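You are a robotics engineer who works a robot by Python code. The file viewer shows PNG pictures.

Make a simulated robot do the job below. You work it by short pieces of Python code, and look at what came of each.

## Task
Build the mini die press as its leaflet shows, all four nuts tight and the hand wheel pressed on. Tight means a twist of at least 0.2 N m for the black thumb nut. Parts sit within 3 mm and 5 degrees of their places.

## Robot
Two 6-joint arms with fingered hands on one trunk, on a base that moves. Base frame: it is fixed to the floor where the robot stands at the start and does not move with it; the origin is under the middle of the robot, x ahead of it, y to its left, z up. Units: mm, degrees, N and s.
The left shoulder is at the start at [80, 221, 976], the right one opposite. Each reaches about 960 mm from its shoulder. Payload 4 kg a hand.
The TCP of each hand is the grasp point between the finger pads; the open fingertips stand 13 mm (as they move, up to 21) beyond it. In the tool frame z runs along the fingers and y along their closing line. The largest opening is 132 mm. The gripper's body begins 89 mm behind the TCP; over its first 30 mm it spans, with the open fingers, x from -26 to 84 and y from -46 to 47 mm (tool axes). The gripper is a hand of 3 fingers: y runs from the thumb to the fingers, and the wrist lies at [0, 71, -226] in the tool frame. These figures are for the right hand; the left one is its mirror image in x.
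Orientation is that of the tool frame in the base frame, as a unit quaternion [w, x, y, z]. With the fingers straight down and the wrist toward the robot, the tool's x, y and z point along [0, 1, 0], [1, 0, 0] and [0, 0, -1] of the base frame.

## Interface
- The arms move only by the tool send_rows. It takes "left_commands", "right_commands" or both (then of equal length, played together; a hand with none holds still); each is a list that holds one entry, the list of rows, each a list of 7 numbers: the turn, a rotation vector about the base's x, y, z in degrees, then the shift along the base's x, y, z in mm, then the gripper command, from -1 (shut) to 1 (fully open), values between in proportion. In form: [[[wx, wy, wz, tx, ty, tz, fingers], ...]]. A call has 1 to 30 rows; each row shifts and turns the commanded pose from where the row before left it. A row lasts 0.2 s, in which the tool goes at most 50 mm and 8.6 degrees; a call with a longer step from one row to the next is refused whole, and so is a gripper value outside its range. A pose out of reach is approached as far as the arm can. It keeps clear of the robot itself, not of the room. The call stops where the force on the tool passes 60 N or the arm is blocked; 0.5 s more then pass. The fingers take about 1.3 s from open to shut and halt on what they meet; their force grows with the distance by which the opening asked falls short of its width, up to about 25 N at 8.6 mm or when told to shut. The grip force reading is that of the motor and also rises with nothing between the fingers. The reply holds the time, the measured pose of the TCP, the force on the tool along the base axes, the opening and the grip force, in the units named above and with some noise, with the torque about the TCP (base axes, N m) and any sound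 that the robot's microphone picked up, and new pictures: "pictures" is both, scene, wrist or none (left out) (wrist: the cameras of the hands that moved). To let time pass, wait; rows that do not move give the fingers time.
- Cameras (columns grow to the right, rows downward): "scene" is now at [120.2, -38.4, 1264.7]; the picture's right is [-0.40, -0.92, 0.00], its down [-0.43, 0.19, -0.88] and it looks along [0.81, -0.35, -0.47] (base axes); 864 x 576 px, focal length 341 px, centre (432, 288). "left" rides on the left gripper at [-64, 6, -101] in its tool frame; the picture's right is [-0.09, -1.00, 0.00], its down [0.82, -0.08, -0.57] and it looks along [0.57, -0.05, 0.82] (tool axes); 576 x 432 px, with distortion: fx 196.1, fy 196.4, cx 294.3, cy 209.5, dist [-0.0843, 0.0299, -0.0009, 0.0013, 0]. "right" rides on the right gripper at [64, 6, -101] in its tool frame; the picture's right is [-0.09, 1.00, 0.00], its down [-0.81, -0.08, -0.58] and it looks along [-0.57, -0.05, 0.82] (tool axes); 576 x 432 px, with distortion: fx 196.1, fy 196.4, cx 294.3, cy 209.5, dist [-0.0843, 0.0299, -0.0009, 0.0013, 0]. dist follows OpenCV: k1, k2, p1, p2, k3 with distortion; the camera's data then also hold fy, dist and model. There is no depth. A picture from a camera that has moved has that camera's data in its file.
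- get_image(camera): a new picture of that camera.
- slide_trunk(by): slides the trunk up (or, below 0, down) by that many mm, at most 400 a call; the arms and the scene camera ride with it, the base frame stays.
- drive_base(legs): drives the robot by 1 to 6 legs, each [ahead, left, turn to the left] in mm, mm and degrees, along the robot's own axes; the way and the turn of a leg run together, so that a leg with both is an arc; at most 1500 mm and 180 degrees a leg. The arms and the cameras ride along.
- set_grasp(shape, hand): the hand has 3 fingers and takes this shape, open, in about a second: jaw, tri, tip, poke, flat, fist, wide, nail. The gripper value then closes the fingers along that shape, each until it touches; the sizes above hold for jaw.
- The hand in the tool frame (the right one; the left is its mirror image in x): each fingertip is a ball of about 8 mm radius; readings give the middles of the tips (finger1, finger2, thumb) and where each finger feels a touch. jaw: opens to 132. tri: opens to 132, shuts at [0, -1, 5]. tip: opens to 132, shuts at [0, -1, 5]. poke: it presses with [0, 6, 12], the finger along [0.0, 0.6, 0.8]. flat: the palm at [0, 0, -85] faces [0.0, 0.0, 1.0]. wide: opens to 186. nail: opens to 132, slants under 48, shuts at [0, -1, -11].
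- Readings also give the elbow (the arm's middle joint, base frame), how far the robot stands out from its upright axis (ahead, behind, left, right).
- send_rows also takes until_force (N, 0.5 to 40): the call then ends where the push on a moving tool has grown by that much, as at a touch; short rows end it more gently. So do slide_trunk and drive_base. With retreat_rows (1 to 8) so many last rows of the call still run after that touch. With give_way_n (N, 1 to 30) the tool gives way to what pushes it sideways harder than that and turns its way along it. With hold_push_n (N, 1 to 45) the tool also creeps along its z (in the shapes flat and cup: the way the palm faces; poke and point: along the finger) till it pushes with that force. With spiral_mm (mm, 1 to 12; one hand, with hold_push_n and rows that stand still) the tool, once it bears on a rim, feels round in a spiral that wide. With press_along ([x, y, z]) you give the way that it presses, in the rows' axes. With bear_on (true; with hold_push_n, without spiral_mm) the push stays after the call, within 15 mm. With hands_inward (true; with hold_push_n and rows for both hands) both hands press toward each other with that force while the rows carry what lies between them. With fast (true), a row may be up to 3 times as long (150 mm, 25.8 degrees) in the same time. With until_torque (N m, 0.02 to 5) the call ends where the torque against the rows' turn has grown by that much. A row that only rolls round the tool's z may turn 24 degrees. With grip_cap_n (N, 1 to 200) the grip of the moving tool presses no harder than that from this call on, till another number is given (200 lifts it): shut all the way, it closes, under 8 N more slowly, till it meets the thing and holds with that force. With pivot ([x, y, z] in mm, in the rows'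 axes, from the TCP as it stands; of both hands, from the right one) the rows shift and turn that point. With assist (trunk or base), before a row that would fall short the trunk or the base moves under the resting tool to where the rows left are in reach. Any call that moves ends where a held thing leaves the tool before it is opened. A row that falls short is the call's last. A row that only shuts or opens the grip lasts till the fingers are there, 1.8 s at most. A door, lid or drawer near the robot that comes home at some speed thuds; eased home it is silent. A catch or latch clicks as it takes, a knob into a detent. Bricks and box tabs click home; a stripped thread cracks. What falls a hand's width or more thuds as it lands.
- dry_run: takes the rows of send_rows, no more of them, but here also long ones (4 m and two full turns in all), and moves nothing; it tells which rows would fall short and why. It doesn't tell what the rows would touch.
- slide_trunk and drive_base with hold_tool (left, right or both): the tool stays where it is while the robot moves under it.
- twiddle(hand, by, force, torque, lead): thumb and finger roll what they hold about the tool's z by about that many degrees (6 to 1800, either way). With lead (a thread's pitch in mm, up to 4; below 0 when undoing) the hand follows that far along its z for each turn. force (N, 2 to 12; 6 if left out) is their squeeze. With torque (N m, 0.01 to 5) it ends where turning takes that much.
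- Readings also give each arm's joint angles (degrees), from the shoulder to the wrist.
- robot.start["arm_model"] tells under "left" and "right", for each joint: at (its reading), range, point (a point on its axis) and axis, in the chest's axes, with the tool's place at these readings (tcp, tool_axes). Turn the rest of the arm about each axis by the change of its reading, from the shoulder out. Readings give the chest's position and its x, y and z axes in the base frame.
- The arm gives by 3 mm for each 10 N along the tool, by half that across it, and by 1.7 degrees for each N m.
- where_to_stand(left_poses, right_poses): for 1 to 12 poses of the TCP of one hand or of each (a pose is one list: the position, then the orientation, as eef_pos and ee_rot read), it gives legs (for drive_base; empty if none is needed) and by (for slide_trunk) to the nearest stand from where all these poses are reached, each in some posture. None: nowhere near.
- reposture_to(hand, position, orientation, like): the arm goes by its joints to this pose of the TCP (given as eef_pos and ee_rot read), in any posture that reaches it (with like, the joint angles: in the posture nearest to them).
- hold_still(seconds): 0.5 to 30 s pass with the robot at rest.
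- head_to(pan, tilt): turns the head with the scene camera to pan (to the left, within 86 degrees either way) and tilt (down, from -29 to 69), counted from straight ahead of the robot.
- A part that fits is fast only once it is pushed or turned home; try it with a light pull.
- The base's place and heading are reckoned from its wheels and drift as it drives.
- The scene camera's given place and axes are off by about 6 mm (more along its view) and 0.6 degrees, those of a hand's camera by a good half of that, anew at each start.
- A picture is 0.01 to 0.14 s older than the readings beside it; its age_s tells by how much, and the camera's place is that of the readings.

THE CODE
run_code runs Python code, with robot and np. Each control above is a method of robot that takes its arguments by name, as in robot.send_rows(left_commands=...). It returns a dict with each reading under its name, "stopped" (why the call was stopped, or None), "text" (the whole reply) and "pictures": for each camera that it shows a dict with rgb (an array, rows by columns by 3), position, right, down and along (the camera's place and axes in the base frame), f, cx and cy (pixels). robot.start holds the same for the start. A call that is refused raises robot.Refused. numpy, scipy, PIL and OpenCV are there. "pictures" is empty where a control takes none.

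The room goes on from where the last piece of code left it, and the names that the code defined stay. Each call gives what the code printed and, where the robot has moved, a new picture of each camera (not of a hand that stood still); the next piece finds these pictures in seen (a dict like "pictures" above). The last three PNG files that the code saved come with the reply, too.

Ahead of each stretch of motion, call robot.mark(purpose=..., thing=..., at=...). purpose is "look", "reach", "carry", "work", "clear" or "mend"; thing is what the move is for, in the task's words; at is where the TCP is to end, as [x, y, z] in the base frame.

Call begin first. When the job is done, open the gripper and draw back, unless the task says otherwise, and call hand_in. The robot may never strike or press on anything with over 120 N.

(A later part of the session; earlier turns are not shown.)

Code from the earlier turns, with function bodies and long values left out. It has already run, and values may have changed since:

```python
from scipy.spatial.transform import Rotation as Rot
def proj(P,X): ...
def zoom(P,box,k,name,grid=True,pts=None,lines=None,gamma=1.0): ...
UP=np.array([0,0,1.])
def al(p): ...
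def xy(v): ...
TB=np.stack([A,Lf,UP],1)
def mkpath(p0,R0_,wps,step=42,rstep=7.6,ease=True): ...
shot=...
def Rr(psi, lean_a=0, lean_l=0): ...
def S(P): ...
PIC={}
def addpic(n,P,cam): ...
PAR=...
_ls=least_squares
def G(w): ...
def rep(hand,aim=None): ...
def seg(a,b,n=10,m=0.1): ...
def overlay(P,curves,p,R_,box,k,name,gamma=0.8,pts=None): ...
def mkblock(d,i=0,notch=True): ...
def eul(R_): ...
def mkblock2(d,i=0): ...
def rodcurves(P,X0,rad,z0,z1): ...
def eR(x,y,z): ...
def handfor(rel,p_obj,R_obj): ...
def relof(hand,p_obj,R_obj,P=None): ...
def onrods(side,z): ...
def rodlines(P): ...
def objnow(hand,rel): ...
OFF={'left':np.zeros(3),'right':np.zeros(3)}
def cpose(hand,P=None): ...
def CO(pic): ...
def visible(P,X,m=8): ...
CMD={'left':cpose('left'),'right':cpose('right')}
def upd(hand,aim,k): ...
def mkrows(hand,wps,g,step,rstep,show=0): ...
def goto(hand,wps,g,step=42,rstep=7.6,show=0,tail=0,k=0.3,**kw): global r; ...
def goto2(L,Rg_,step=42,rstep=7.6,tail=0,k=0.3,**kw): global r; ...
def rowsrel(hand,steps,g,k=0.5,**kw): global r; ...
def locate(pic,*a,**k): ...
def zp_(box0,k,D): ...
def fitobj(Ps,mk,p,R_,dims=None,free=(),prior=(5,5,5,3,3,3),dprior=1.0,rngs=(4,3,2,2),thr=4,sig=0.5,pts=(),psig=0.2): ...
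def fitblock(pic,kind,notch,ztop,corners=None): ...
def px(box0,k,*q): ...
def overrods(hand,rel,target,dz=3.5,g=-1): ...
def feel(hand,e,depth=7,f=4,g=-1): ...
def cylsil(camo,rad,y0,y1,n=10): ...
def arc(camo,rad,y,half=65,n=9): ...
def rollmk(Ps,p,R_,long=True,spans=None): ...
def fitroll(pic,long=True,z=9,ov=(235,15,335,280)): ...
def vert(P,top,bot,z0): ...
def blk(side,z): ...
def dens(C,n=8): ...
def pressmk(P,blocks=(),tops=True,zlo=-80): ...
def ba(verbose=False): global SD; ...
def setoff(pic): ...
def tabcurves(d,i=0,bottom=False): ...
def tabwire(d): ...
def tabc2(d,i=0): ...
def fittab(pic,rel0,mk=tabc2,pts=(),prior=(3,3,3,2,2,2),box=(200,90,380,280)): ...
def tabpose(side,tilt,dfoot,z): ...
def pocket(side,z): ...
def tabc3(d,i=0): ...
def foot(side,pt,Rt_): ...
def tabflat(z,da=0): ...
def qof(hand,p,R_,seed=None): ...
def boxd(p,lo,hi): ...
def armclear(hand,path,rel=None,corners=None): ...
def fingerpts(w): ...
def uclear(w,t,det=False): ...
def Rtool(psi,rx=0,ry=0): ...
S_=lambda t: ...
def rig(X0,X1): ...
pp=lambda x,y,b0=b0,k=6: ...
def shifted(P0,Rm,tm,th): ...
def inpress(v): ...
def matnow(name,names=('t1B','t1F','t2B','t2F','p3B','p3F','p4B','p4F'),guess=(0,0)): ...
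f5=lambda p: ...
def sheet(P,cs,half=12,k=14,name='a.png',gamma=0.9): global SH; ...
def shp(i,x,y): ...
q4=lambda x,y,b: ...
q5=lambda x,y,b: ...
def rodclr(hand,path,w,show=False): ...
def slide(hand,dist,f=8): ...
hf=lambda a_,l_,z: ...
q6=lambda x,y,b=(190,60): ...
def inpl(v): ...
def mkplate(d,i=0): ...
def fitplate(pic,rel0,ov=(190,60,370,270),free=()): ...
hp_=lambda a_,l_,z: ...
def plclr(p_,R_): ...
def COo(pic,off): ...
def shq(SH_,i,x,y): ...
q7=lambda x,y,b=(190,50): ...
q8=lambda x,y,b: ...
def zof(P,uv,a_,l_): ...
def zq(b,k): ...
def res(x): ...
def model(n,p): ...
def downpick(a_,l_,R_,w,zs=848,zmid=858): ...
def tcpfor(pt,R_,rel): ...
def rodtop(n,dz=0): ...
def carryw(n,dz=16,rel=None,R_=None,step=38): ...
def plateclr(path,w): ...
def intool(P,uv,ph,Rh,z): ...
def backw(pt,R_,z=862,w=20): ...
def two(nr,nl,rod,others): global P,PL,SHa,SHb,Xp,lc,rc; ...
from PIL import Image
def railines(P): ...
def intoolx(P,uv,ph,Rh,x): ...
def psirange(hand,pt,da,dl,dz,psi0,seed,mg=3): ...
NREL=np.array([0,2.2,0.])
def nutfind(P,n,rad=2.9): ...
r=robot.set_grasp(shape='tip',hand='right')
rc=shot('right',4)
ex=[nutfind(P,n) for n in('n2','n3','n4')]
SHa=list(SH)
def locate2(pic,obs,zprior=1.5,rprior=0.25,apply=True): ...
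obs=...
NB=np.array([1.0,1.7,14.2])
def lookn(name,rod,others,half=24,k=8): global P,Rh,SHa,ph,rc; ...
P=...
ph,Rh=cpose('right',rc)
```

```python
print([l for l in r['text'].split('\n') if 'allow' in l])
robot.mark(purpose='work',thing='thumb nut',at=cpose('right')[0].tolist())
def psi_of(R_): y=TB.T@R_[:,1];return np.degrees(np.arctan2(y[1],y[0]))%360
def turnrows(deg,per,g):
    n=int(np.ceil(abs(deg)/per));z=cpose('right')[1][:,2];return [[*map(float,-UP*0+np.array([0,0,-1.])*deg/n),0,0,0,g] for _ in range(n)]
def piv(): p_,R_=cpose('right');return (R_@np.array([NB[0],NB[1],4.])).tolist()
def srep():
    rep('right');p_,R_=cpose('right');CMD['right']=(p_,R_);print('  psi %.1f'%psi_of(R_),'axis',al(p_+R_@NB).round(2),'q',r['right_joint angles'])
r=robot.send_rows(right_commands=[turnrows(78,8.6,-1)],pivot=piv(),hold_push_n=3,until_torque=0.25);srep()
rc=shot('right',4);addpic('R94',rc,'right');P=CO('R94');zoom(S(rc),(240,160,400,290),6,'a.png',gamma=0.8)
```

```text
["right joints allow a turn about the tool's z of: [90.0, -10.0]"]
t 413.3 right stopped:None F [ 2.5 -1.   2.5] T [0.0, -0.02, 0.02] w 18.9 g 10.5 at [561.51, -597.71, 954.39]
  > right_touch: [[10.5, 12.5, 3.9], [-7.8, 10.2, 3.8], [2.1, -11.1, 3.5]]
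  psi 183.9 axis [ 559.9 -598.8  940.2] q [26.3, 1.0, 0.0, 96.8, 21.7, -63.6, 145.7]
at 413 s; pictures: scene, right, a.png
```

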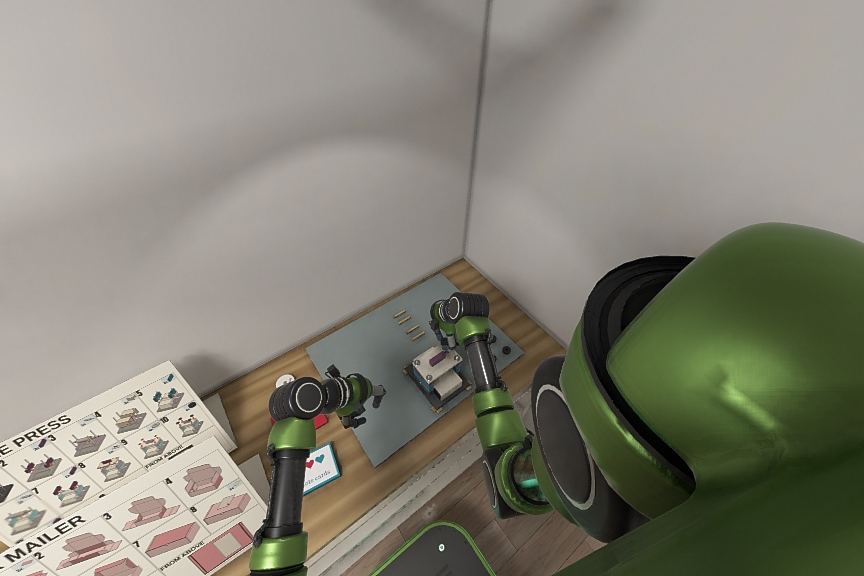

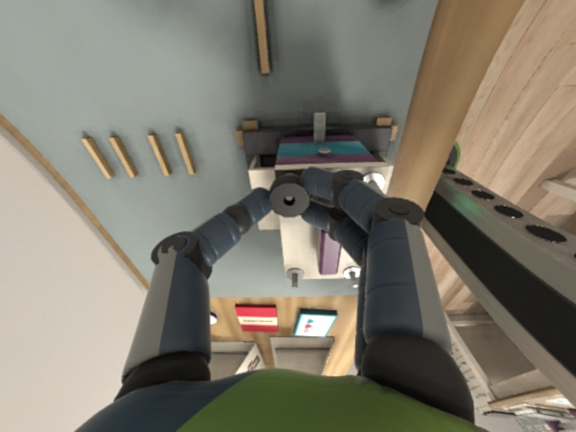

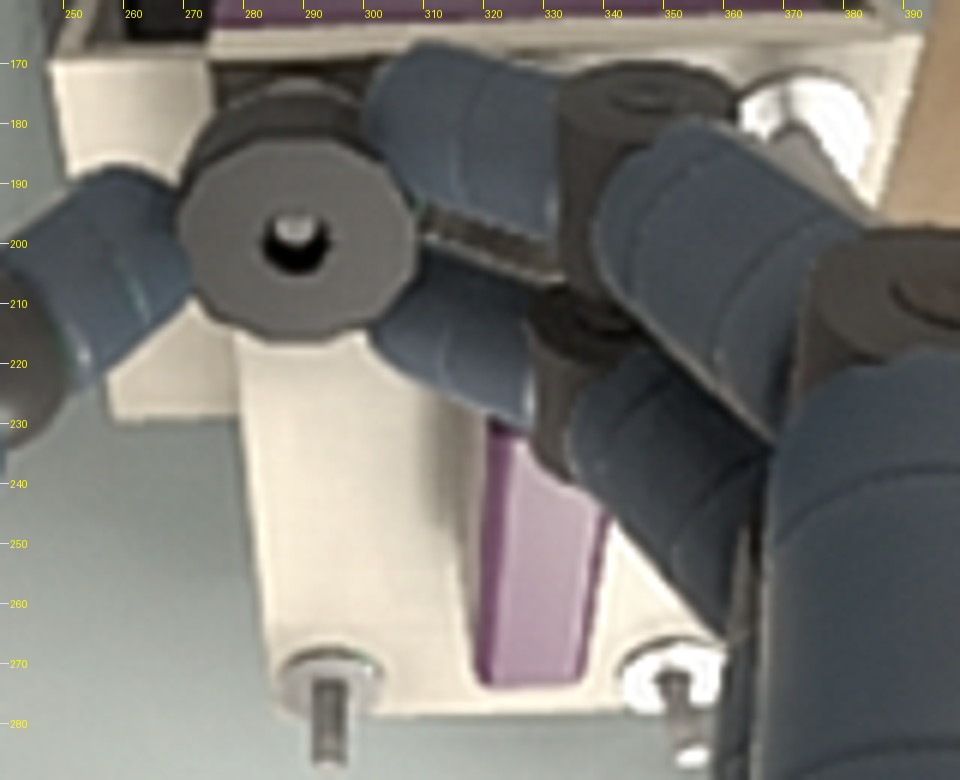

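```python
def cycle(back,fwd,tq=0.25,push=3,pb=19.5,pf=10,shift=None,wopen=30):
    global r
    rb=turnrows(-back,pb,G(wopen))
    if shift is not None:
        for x in rb: x[3:6]=(TB@np.array(shift,float)/len(rb)).tolist()
    rows=[[0,0,0,0,0,0,G(wopen)]]+rb+[[0,0,0,0,0,0,-1]]+turnrows(fwd,pf,-1)
    kw={'hold_push_n':push} if push else {}
    r=robot.send_rows(right_commands=[rows],pivot=piv(),until_torque=tq,**kw);srep()
try: cycle(78,78)
except robot.Refused as e: print(e)
rc=shot('right',4);addpic('R95',rc,'right');P=CO('R95');zoom(S(rc),(240,160,400,290),6,'a.png',gamma=0.8)
```

```text
t 418.7 right stopped:None F [ 0.9 -2.9  1.6] T [0.02, -0.05, 0.01] w 17.2 g 9.7 at [561.59, -598.46, 952.26]
  > right_touch: [[8.4, 11.4, 5.0], [-7.4, 12.2, 5.2], [-0.8, -11.1, 3.1]]
  psi 184.0 axis [ 559.9 -599.6  938.1] q [26.1, 1.3, 0.0, 96.2, 21.2, -63.4, 145.8]
at 419 s; pictures: scene, a.png
```

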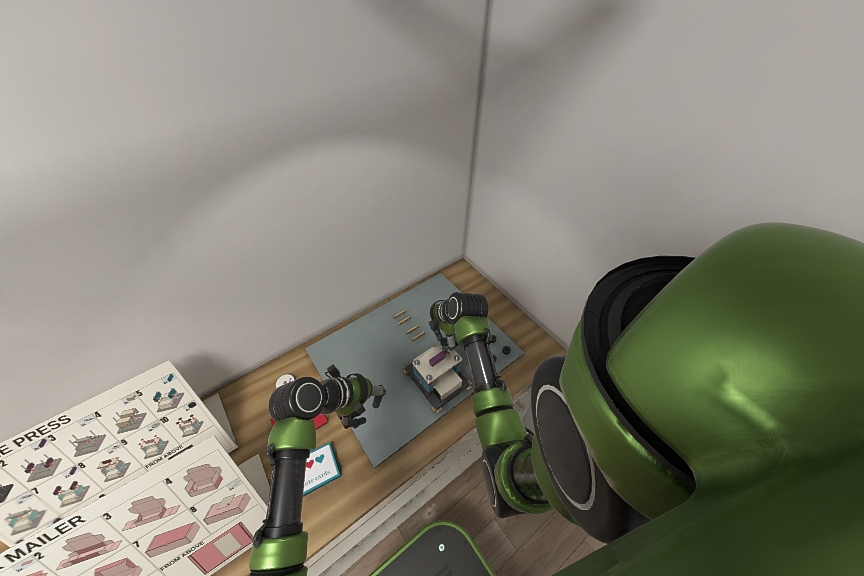

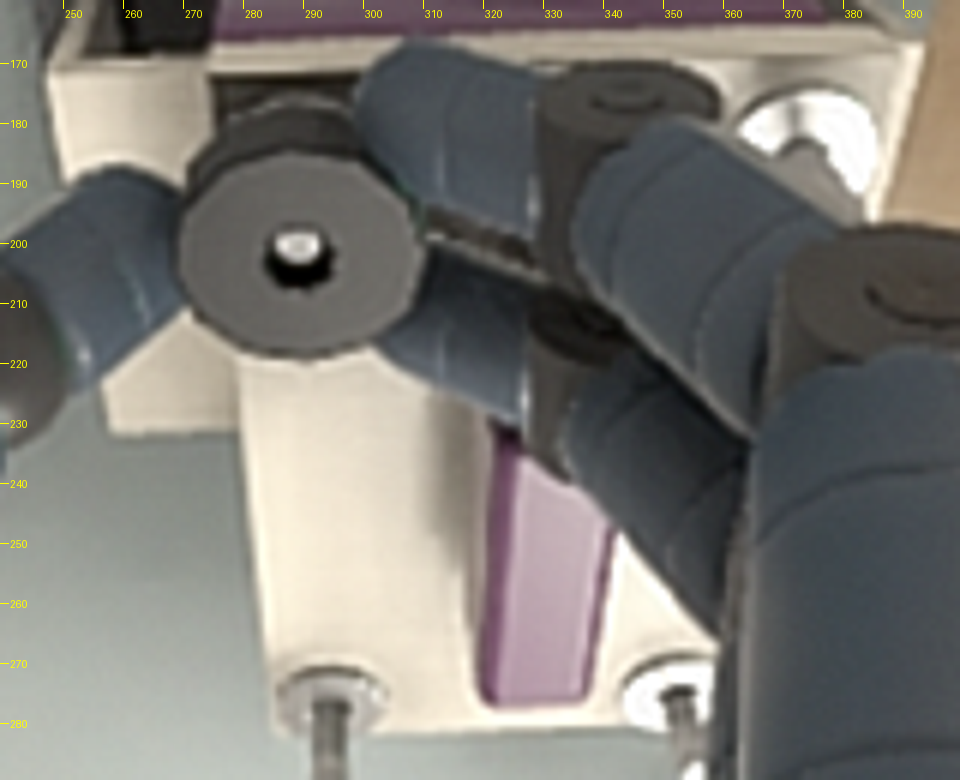

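```python
def nutview(name):
    global rc,P
    rc=shot('right',4);addpic(name,rc,'right');P=CO(name);return rc
VIEWS=[PIC['R94'][0],PIC['R95'][0]]
def strip(V,name='a.png'):
    k=8;ims=[Image.fromarray((255*(S(v)['rgb']/255.)**0.8).astype(np.uint8)).crop((264,168,316,226)).resize((52*k,58*k),Image.BICUBIC) for v in V[-6:]]
    out=Image.new('RGB',(52*k*min(3,len(ims)),58*k*((len(ims)+2)//3)))
    for i,im in enumerate(ims): out.paste(im,(52*k*(i%3),58*k*(i//3)))
    out.save(name)
for i in range(2):
    z=al(cpose('right')[0])[2]
    cycle(78,78,push=2,shift=[0,0,954.6-z])
    VIEWS.append(nutview('R96_%d'%i))
    if r['stopped']:break
strip(VIEWS)
```

```text
t 424.3 right stopped:None F [ 1.3 -2.4  2.8] T [-0.02, 0.01, 0.01] w 16.6 g 10.3 at [560.61, -598.11, 951.52]
  > right_touch: [[6.6, 12.7, 5.4], [-7.5, 9.9, 5.6], [-0.4, -9.1, 4.2]]
  psi 184.0 axis [ 558.9 -599.2  937.3] q [26.2, 1.2, 0.0, 96.2, 21.4, -63.3, 145.7]
t 430.0 right stopped:None F [ 2.2 -0.6  1.4] T [-0.03, -0.02, 0.01] w 18.8 g 10.5 at [561.6, -597.66, 952.35]
  > right_touch: [[10.0, 12.1, 5.6], [-7.9, 9.8, 4.5], [2.4, -10.6, 3.5]]
  psi 184.2 axis [ 559.9 -598.8  938.2] q [26.1, 1.1, 0.0, 96.5, 21.4, -63.5, 145.6]
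at 430 s; pictures: scene, a.png
```

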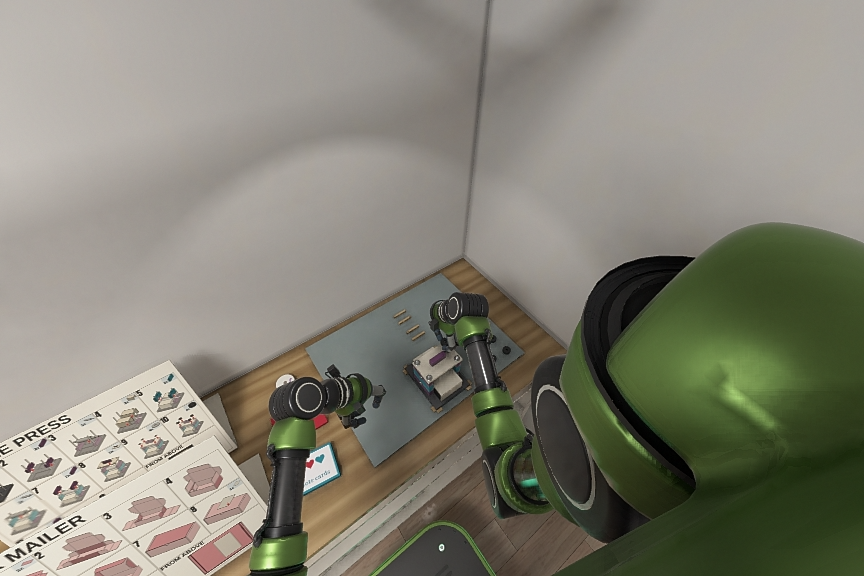

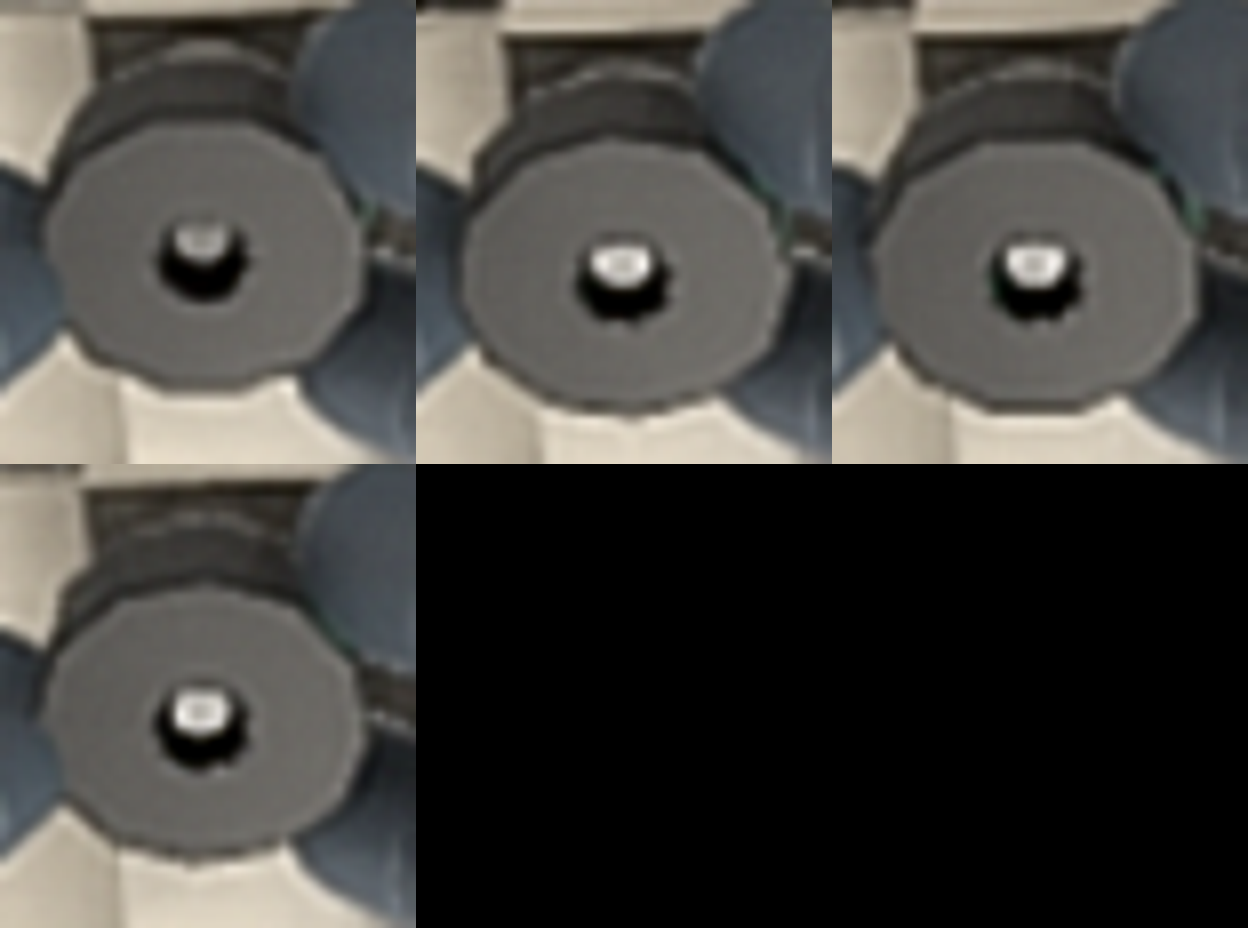

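```python
NS=4
for i in range(6):
    z=al(cpose('right')[0])[2]
    cycle(78,78,push=0,tq=0.12,pf=11.2,shift=[0,0,953.2-0.22*i-z]);NS+=1
    VIEWS.append(nutview('R97_%d'%i))
    if r['stopped']:break
strip(VIEWS);print(NS)
```

```text
t 435.2 right stopped:None F [-0.4 -0.9  0.4] T [-0.01, 0.0, 0.04] w 18.3 g 7.0 at [562.39, -598.87, 952.68]
  > right_touch: [[7.9, 11.7, 5.1], [-5.5, 11.7, 5.6], [-0.7, -10.6, 2.8]]
  psi 184.2 axis [ 560.7 -600.   938.5] q [26.1, 1.1, 0.0, 96.5, 21.4, -63.3, 145.4]
t 440.4 right stopped:None F [-0.5 -3.2 -0.1] T [-0.04, -0.0, 0.06] w 17.9 g 10.3 at [562.0, -599.1, 953.16]
  > right_touch: [[6.7, 13.4, 5.8], [-7.1, 11.1, 5.0], [-0.1, -10.4, 3.1]]
  psi 184.2 axis [ 560.3 -600.2  939. ] q [26.1, 1.2, 0.0, 96.4, 21.4, -63.5, 145.5]
t 445.0 right stopped:None F [ 1.6  0.4 -0.2] T [-0.01, -0.03, 0.04] w 16.1 g 9.8 at [560.64, -597.4, 952.69]
  > right_touch: [[9.6, 11.6, 4.8], [-7.8, 9.8, 5.0], [0.9, -9.3, 3.8]]
  psi 184.0 axis [ 559.  -598.5  938.5] q [26.2, 1.0, 0.0, 96.6, 21.6, -63.3, 145.7]
t 450.1 right stopped:None F [ 2.  -2.3 -0.5] T [0.0, 0.03, 0.06] w 17.3 g 10.2 at [561.64, -597.76, 952.25]
  > right_touch: [[7.8, 12.7, 5.7], [-5.9, 12.4, 4.6], [-0.7, -9.9, 3.7]]
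  psi 184.1 axis [ 560.  -598.8  938. ] q [26.3, 1.1, 0.0, 96.5, 21.9, -63.3, 145.3]
t 454.9 right stopped:None F [ 1.4 -2.5 -0.1] T [-0.02, 0.03, 0.02] w 14.4 g 10.2 at [561.48, -597.74, 952.34]
  > right_touch: [[7.7, 13.1, 5.0], [-7.3, 10.7, 5.1], [-0.7, -9.0, 4.7]]
  psi 184.3 axis [ 559.8 -598.8  938.1] q [26.3, 1.2, 0.0, 96.3, 21.9, -63.6, 145.4]
t 459.7 right stopped:None F [ 0.3  1.  -0.4] T [-0.01, -0.01, 0.02] w 15.8 g 9.2 at [560.96, -597.66, 953.08]
  > right_touch: [[9.9, 13.3, 4.4], [-7.9, 9.7, 4.4], [2.1, -10.3, 4.1]]
  psi 184.3 axis [ 559.3 -598.8  938.9] q [26.2, 1.3, 0.0, 96.3, 21.5, -63.7, 145.5]
10
at 460 s; pictures: scene, right, a.png
```

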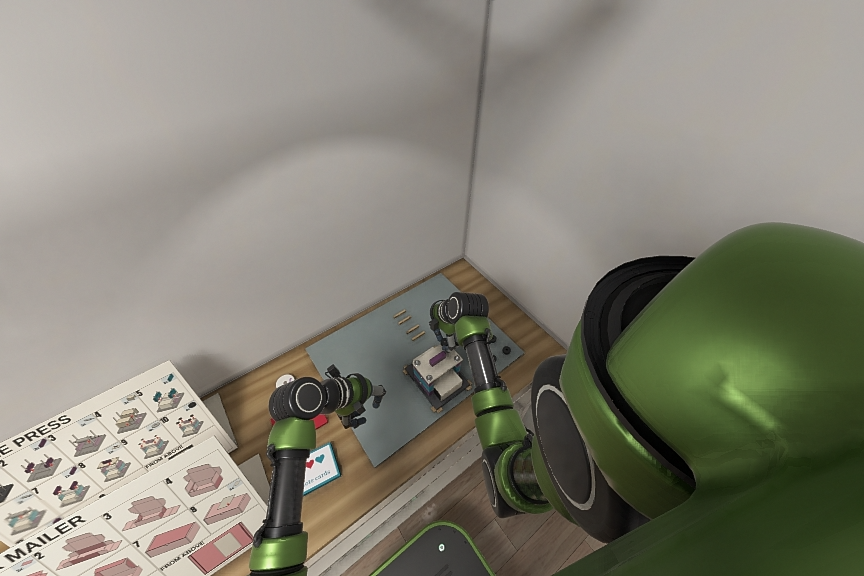

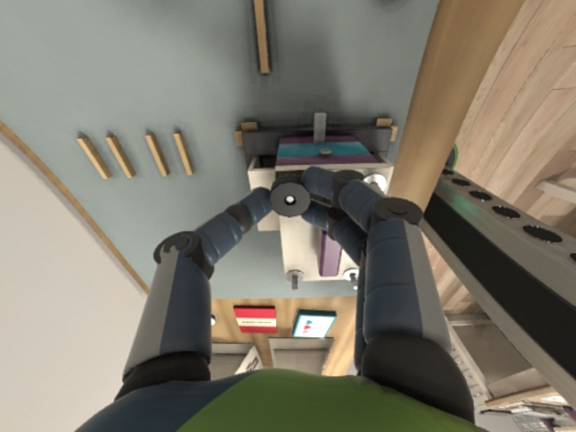

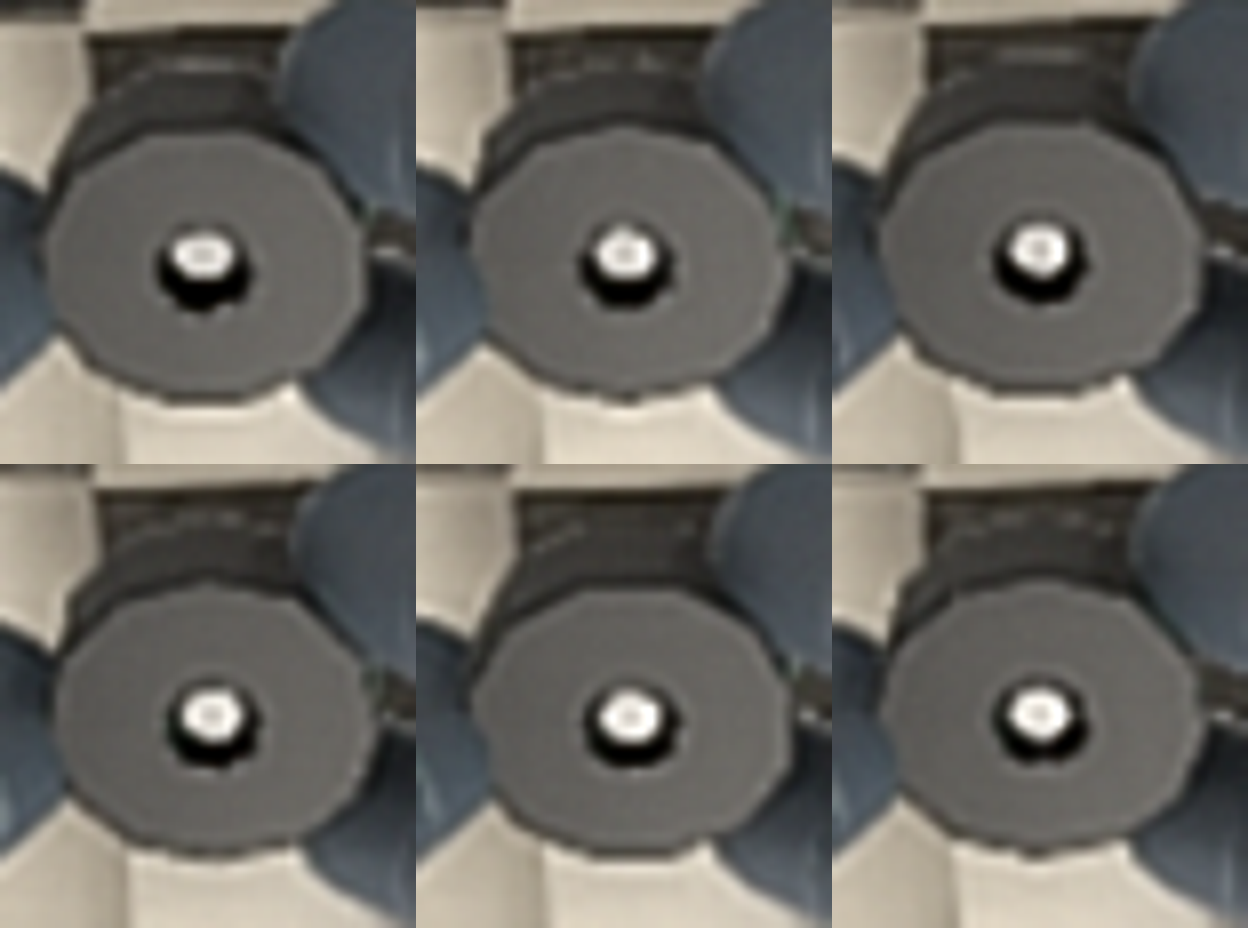

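```python
def cycles(n,back,fwd,tq=0.12,pb=20,pf=13.1,shift=(0,0,0),wopen=28,first_back=None):
    global r
    rows=[]
    for c in range(n):
        rb=turnrows(-(first_back if c==0 and first_back is not None else back),pb,G(wopen))
        sh=np.array(shift,float) if c==0 else np.array([0,0,-fwd/360])
        for x in rb: x[3:6]=(TB@sh/len(rb)).tolist()
        rows+=[[0,0,0,0,0,0,G(wopen)]]+rb+[[0,0,0,0,0,0,-1]]+turnrows(fwd,pf,-1)
    r=robot.send_rows(right_commands=[rows],pivot=piv(),until_torque=tq);srep()
def recentre(rod,zt):
    p_,R_=cpose('right');ax=al(p_+R_@NB);d=(rodtop(rod)-ax)[:2];d=np.where(np.abs(d)>1.0,d*0.5,0)
    return [d[0],d[1],0.7*(zt-al(p_)[2])]
for i in range(4):
    cycles(2,78,78,shift=recentre('BR',952.3-0.44*i));NS+=2
    VIEWS.append(nutview('R98_%d'%i))
    if r['stopped']:break
strip(VIEWS);print(NS)
```

```text
t 468.7 right stopped:None F [ 2.1 -1.7 -0.2] T [-0.02, 0.02, 0.02] w 19.2 g 9.7 at [560.64, -597.47, 950.2]
  > right_touch: [[6.8, 13.2, 4.5], [-6.7, 9.1, 3.4], [-0.1, -10.1, 2.9]]
  psi 184.3 axis [ 559.  -598.6  936. ] q [26.2, 1.0, 0.0, 96.4, 21.7, -63.3, 145.3]
t 477.1 right stopped:None F [ 1.9 -2.1  0.2] T [-0.01, 0.03, 0.03] w 18.5 g 10.1 at [561.6, -597.71, 951.93]
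  > right_touch: [[7.2, 12.0, 5.8], [-6.7, 10.8, 5.0], [-1.2, -11.1, 2.6]]
  psi 183.8 axis [ 560.  -598.8  937.7] q [26.3, 0.9, 0.0, 96.6, 21.7, -63.2, 145.6]
t 485.9 right stopped:None F [0.3 1.1 2. ] T [-0.01, 0.0, 0.01] w 19.7 g 7.1 at [561.15, -597.53, 950.33]
  > right_touch: [[10.0, 12.1, 5.0], [-7.8, 10.3, 6.0], [2.2, -9.8, 3.5]]
  psi 184.3 axis [ 559.5 -598.6  936.1] q [26.2, 1.2, 0.0, 96.1, 21.6, -63.4, 145.4]
t 495.0 right stopped:None F [ 1.7 -2.9 -0.5] T [-0.0, 0.04, -0.01] w 17.4 g 10.0 at [561.08, -597.77, 951.65]
  > right_touch: [[6.9, 13.8, 4.6], [-8.0, 11.0, 4.5], [-0.4, -9.9, 3.7]]
  psi 184.0 axis [ 559.4 -598.8  937.5] q [26.3, 1.2, 0.0, 96.2, 21.8, -63.5, 145.5]
18
at 495 s; pictures: scene, a.png
```

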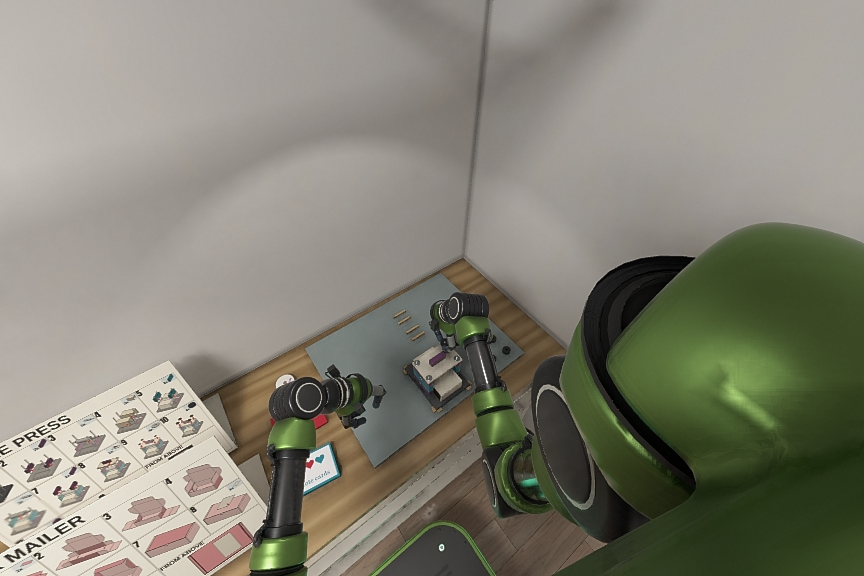

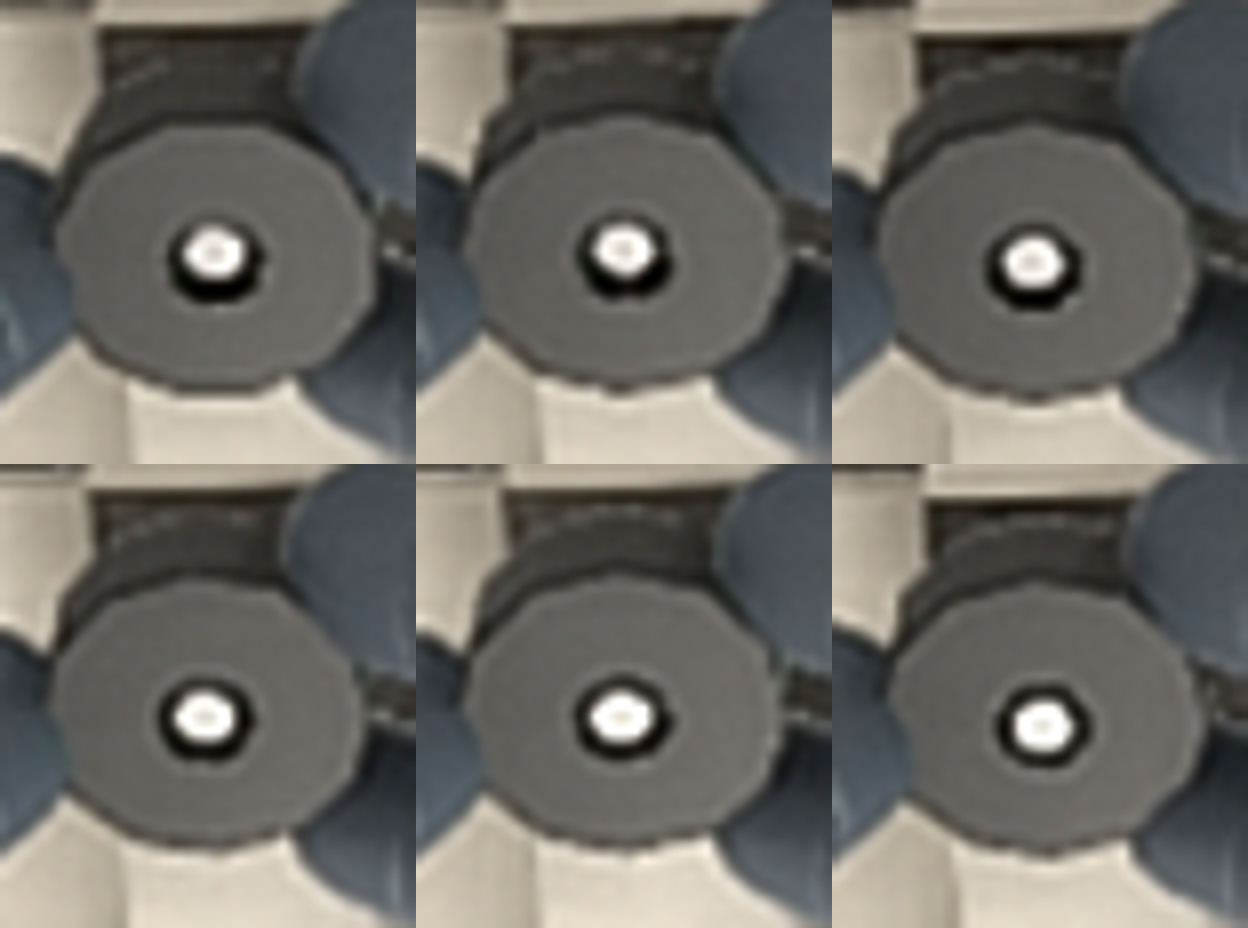

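```python
for i in range(4):
    cycles(2,78,78,shift=recentre('BR',952.6));NS+=2
    VIEWS.append(nutview('R99_%d'%i))
    if r['stopped']:break
strip(VIEWS);print(NS)
```

```text
t 504.0 right stopped:None F [-0.2 -2.4 -0.4] T [-0.01, -0.02, 0.05] w 17.3 g 9.9 at [560.89, -598.4, 951.67]
  > right_touch: [[8.0, 12.2, 5.2], [-6.9, 10.7, 4.9], [-0.6, -10.6, 3.7]]
  psi 184.1 axis [ 559.2 -599.5  937.5] q [26.2, 1.0, 0.0, 96.4, 21.5, -63.2, 145.5]
t 512.9 right stopped:stopped in row 24 (right hand): the torque grew by the amount asked; the commanded pose is now the measured one F [ 0.4 -2.7  0.7] T [0.06, 0.03, 0.0] w 18.7 g 10.4 at [561.87, -597.98, 952.07]
  > right_touch: [[7.4, 12.9, 5.0], [-8.7, 11.8, 5.0], [-0.7, -8.6, 3.4]]
  > stopped in row 24 (right hand): the torque grew by the amount asked; the commanded pose is now the measured one
  psi 194.9 axis [ 560.4 -599.4  937.9] q [27.7, 2.5, 0.0, 94.8, 28.1, -68.5, 133.3]
22
at 513 s; pictures: scene, right, a.png
```

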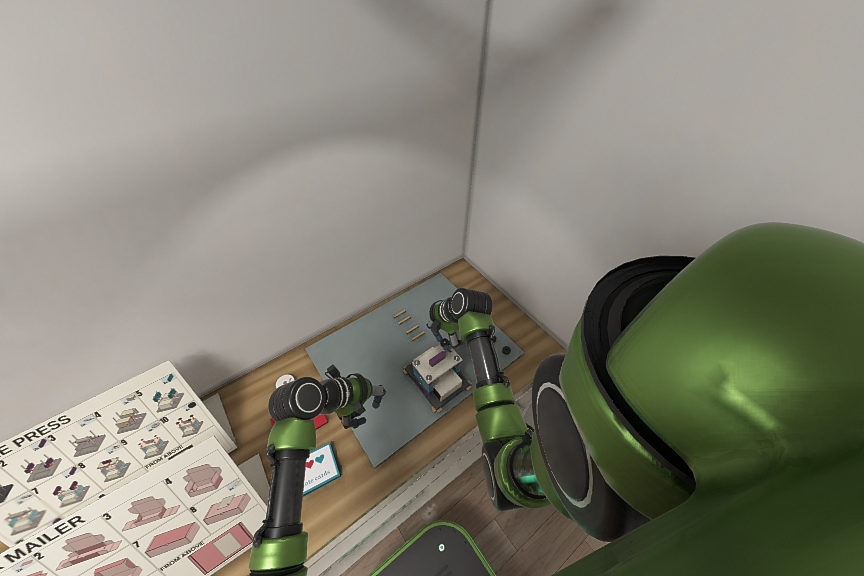

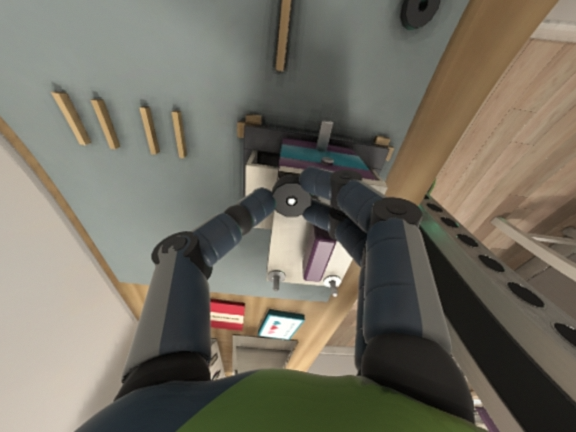

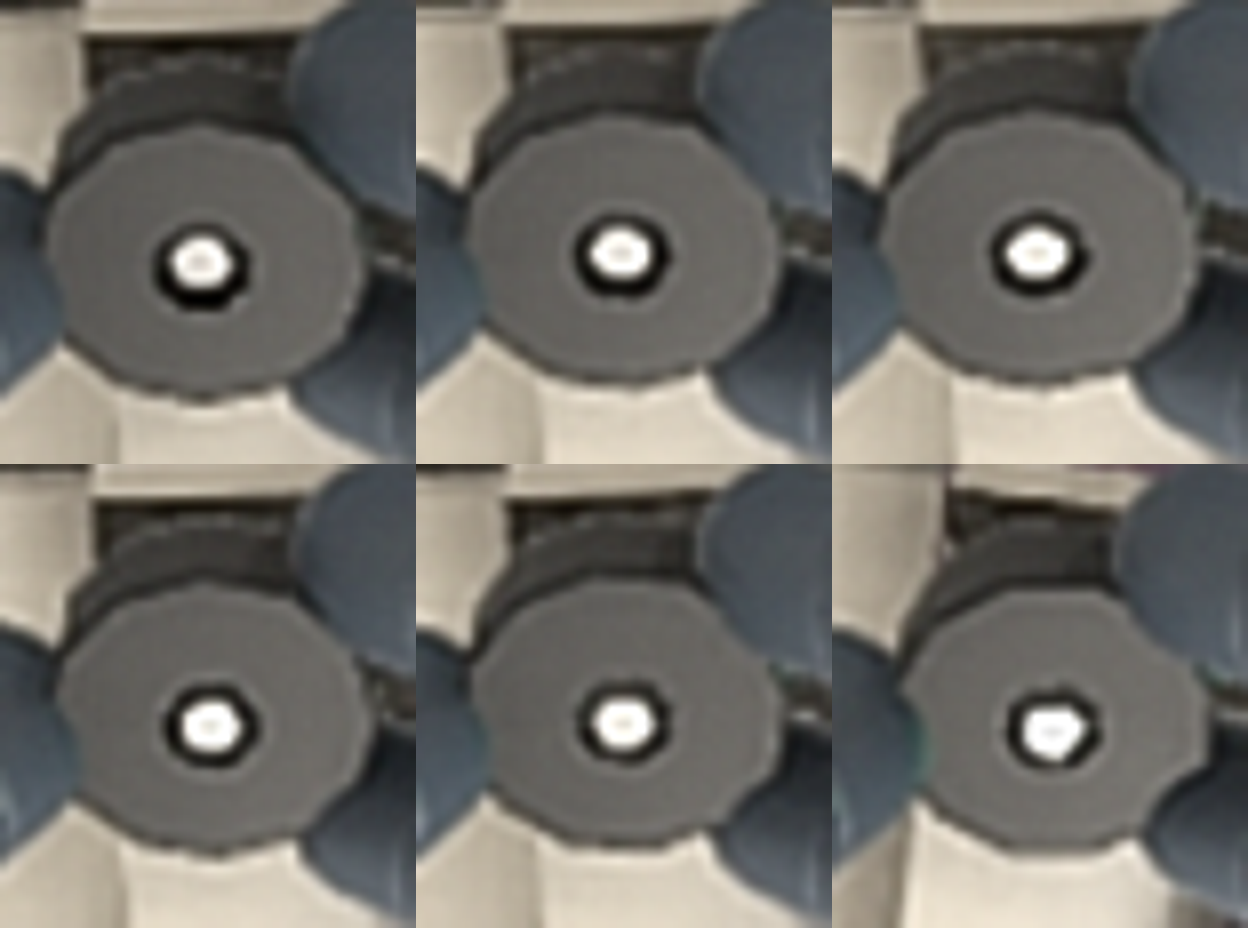

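```python
def tighten(back,fwd,tq=0.3,per=3,shift=(0,0,0)):
    global r
    rb=turnrows(-back,20,G(28))
    for x in rb: x[3:6]=(TB@np.array(shift,float)/len(rb)).tolist()
    rows=[[0,0,0,0,0,0,G(28)]]+rb+[[0,0,0,0,0,0,-1]]*2
    r=robot.send_rows(right_commands=[rows],pivot=piv(),grip_cap_n=25);srep();print(r['right_fingertips'])
    p0=psi_of(cpose('right')[1])
    r=robot.send_rows(right_commands=[turnrows(fwd,per,-1)],pivot=piv(),until_torque=tq);srep();print('turned',p0-psi_of(cpose('right')[1]))
tighten(60,69,shift=[-0.3,0,0])
VIEWS.append(nutview('R100'));strip(VIEWS[-2:])
```

```text
t 516.1 right stopped:None F [2.  1.  0.5] T [-0.02, -0.0, -0.12] w 17.1 g 24.9 at [559.38, -596.72, 952.71]
  > right_touch: [[8.6, 11.2, 4.5], [-7.3, 13.2, 3.5], [-0.4, -10.0, 4.2]]
  psi 254.9 axis [ 559.9 -598.6  938.5] q [30.3, 12.6, 0.0, 82.2, 39.5, -103.5, 80.9]
[[12.2, 16.3, 4.7], [-11.8, 16.4, 4.3], [0.0, -16.1, 3.5]]
t 518.8 right stopped:stopped in row 8 (right hand): the torque grew by the amount asked; the commanded pose is now the measured one F [ 2.  -0.3 -1.1] T [-0.03, -0.01, 0.22] w 17.2 g 25.2 at [561.29, -597.77, 952.93]
  > right_touch: [[8.2, 10.3, 3.9], [-8.1, 12.8, 4.7], [1.0, -9.2, 3.0]]
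  > stopped in row 8 (right hand): the torque grew by the amount asked; the commanded pose is now the measured one
  psi 236.2 axis [ 561.1 -599.8  938.8] q [30.4, 9.3, 0.0, 86.5, 39.5, -92.5, 96.0]
turned 18.67068990180826
at 519 s; pictures: scene, right, a.png
```

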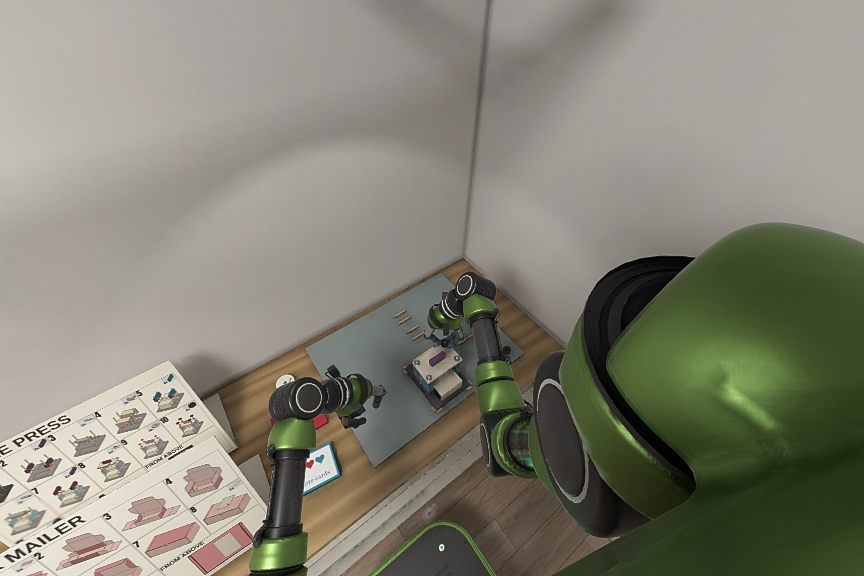

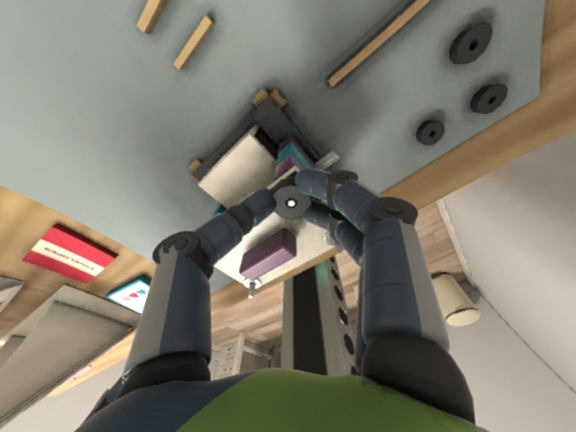

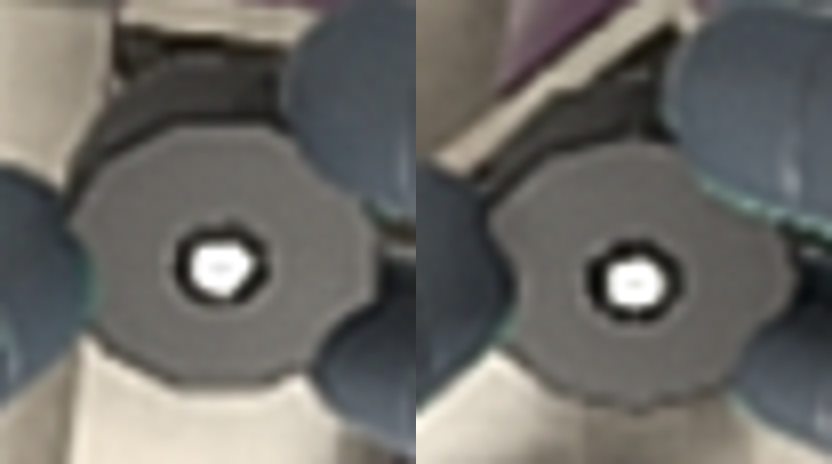

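```python
r=robot.send_rows(right_commands=[turnrows(7,2.4,-1)],pivot=piv(),until_torque=0.2);srep()
```

```text
t 519.9 right stopped:None F [ 3.1 -2.3  0.1] T [0.0, -0.02, 0.34] w 16.6 g 25.0 at [561.51, -598.0, 952.0]
  > right_touch: [[8.5, 10.2, 3.4], [-7.9, 12.9, 5.2], [1.6, -8.5, 2.7]]
  psi 229.5 axis [ 561.  -600.   937.8] q [30.2, 8.1, 0.0, 88.2, 38.8, -88.5, 101.6]
at 520 s; pictures: scene, right
```

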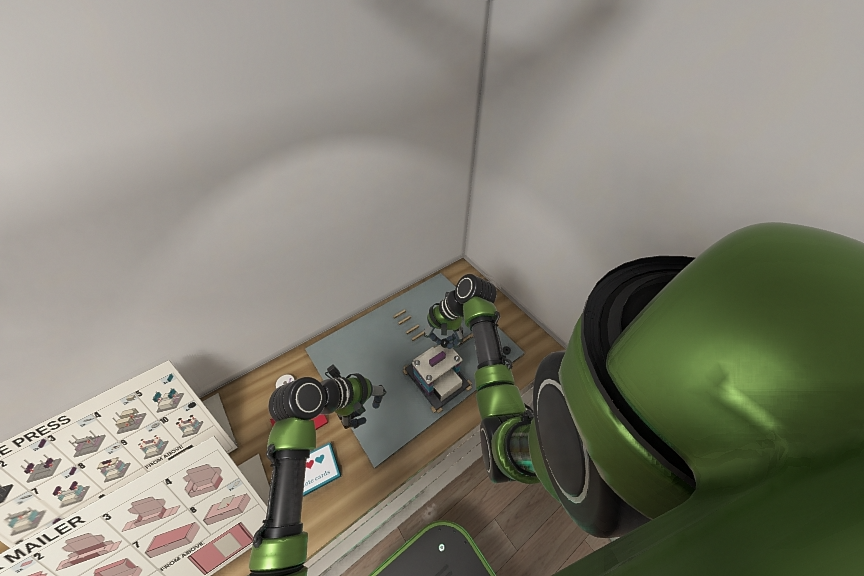

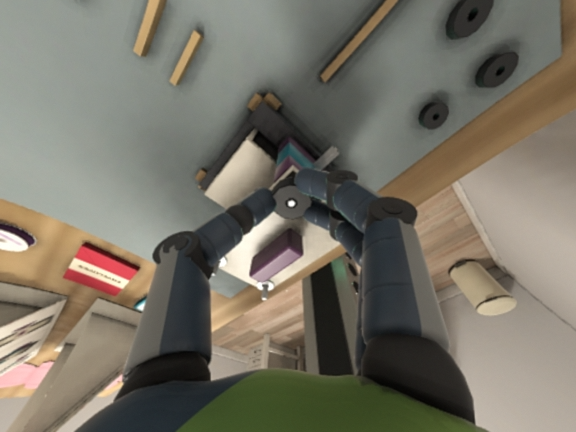

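```python
def tonut(n,Rp,w=38,zh=856,mid=None):
    global rc,P,ph,Rh
    CMD['right']=cpose('right');p0_,R0_=CMD['right'];a0=al(p0_);t_=model(n,PAR)
    tg=tcpfor([t_[0],t_[1],zh],Rp,NREL);b=al(tg[0]);u=b[:2]-a0[:2];L=np.linalg.norm(u);u/=L
    f=min(0.8,max(0.2,(-650-a0[1])/(b[1]-a0[1])));m=a0[:2]+u*L*f
    Rm_=Rot.from_rotvec(0.6*Rot.from_matrix(Rp@R0_.T).as_rotvec()).as_matrix()@R0_
    wps=[(xy(a0+[0,0,20]),R0_)]
    if a0[1]>-550: wps.append((xy(np.r_[a0[:2]+u*30,984]),R0_))
    wps+=[(xy(np.r_[m,976]),Rm_),(xy(np.r_[b[:2]*0.85+m*0.15,905]),Rp),tg]
    path=mkpath(p0_,R0_,wps,19);rodclr('right',path,30);plateclr(path,30)
    robot.mark(purpose='reach',thing='thumb nut',at=(tg[0]-[0,0,zh-844]).tolist())
    goto('right',wps,lambda t:G(28+(w-28)*np.clip((t-0.4)/0.4,0,1)),step=40,k=0.7)
def release():
    global r
    robot.mark(purpose='clear',thing='thumb nut',at=(cpose('right')[0]+[0,0,20]).tolist())
    r=robot.send_rows(right_commands=[[[0,0,0,0,0,0,G(28)]]],grip_cap_n=10);rep('right')
NREL=np.array([0.3,2.0,0])
release();tonut('n3',Rr(228))
rc=shot('right',4);addpic('R101',rc,'right');P=CO('R101');ph,Rh=cpose('right',rc)
ex=[nutfind(P,n) for n in('n3','n4','n2')];print(ex)
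zoom(S(rc),(200,20,440,250),4,'a.png',pts=[e[1:] for e in ex]+[proj(P,ph+Rh@np.array(t_))[0] for t_ in r['right_fingertips']],gamma=0.6)
P=locate('R101',[],extra=ex,zprior=1.5);ph,Rh=cpose('right',rc);print(Rh.T@(xy(model('n3',PAR))-ph))
```

```text
t 521.3 right stopped:None F [0.1 0.3 0.6] T [0.0, -0.02, 0.0] w 27.6 g 0.1 at [560.91, -597.05, 952.58]
rod clearance [12, 13, 7, 15, 31, 42, 49, 52, 53, 56, 62, 66, 69, 70]
press clearance [12, 24, 26, 27, 33, 39, 45, 52, 50, 50, 53, 58, 50, 46]
rows 8 min margin 19 max joint step 8
t 523.5 right stopped:None F [-0.1  0.   0.3] T [-0.0, 0.04, -0.03] w 36.1 g 0.2 at [477.39, -724.96, 854.81] err [0.02, -1.85, -1.19] rot [0.23, 0.11, 0.45]
[('n3', np.float64(292.6800390050296), np.float64(190.5101618366579)), ('n4', np.float64(367.6287724495464), np.float64(130.6895482318089)), ('n2', np.float64(282.3364612491358), np.float64(54.88177251785136))]
locate R101 d [1.08, 2.25, 1.95] OFF [1.57, 0.94, 0.48] res [-0.5, 1.0, -0.1, -0.3, 0.4, -0.0]
[-0.2  3.1 13. ]
at 523 s; pictures: scene, right, a.png
```

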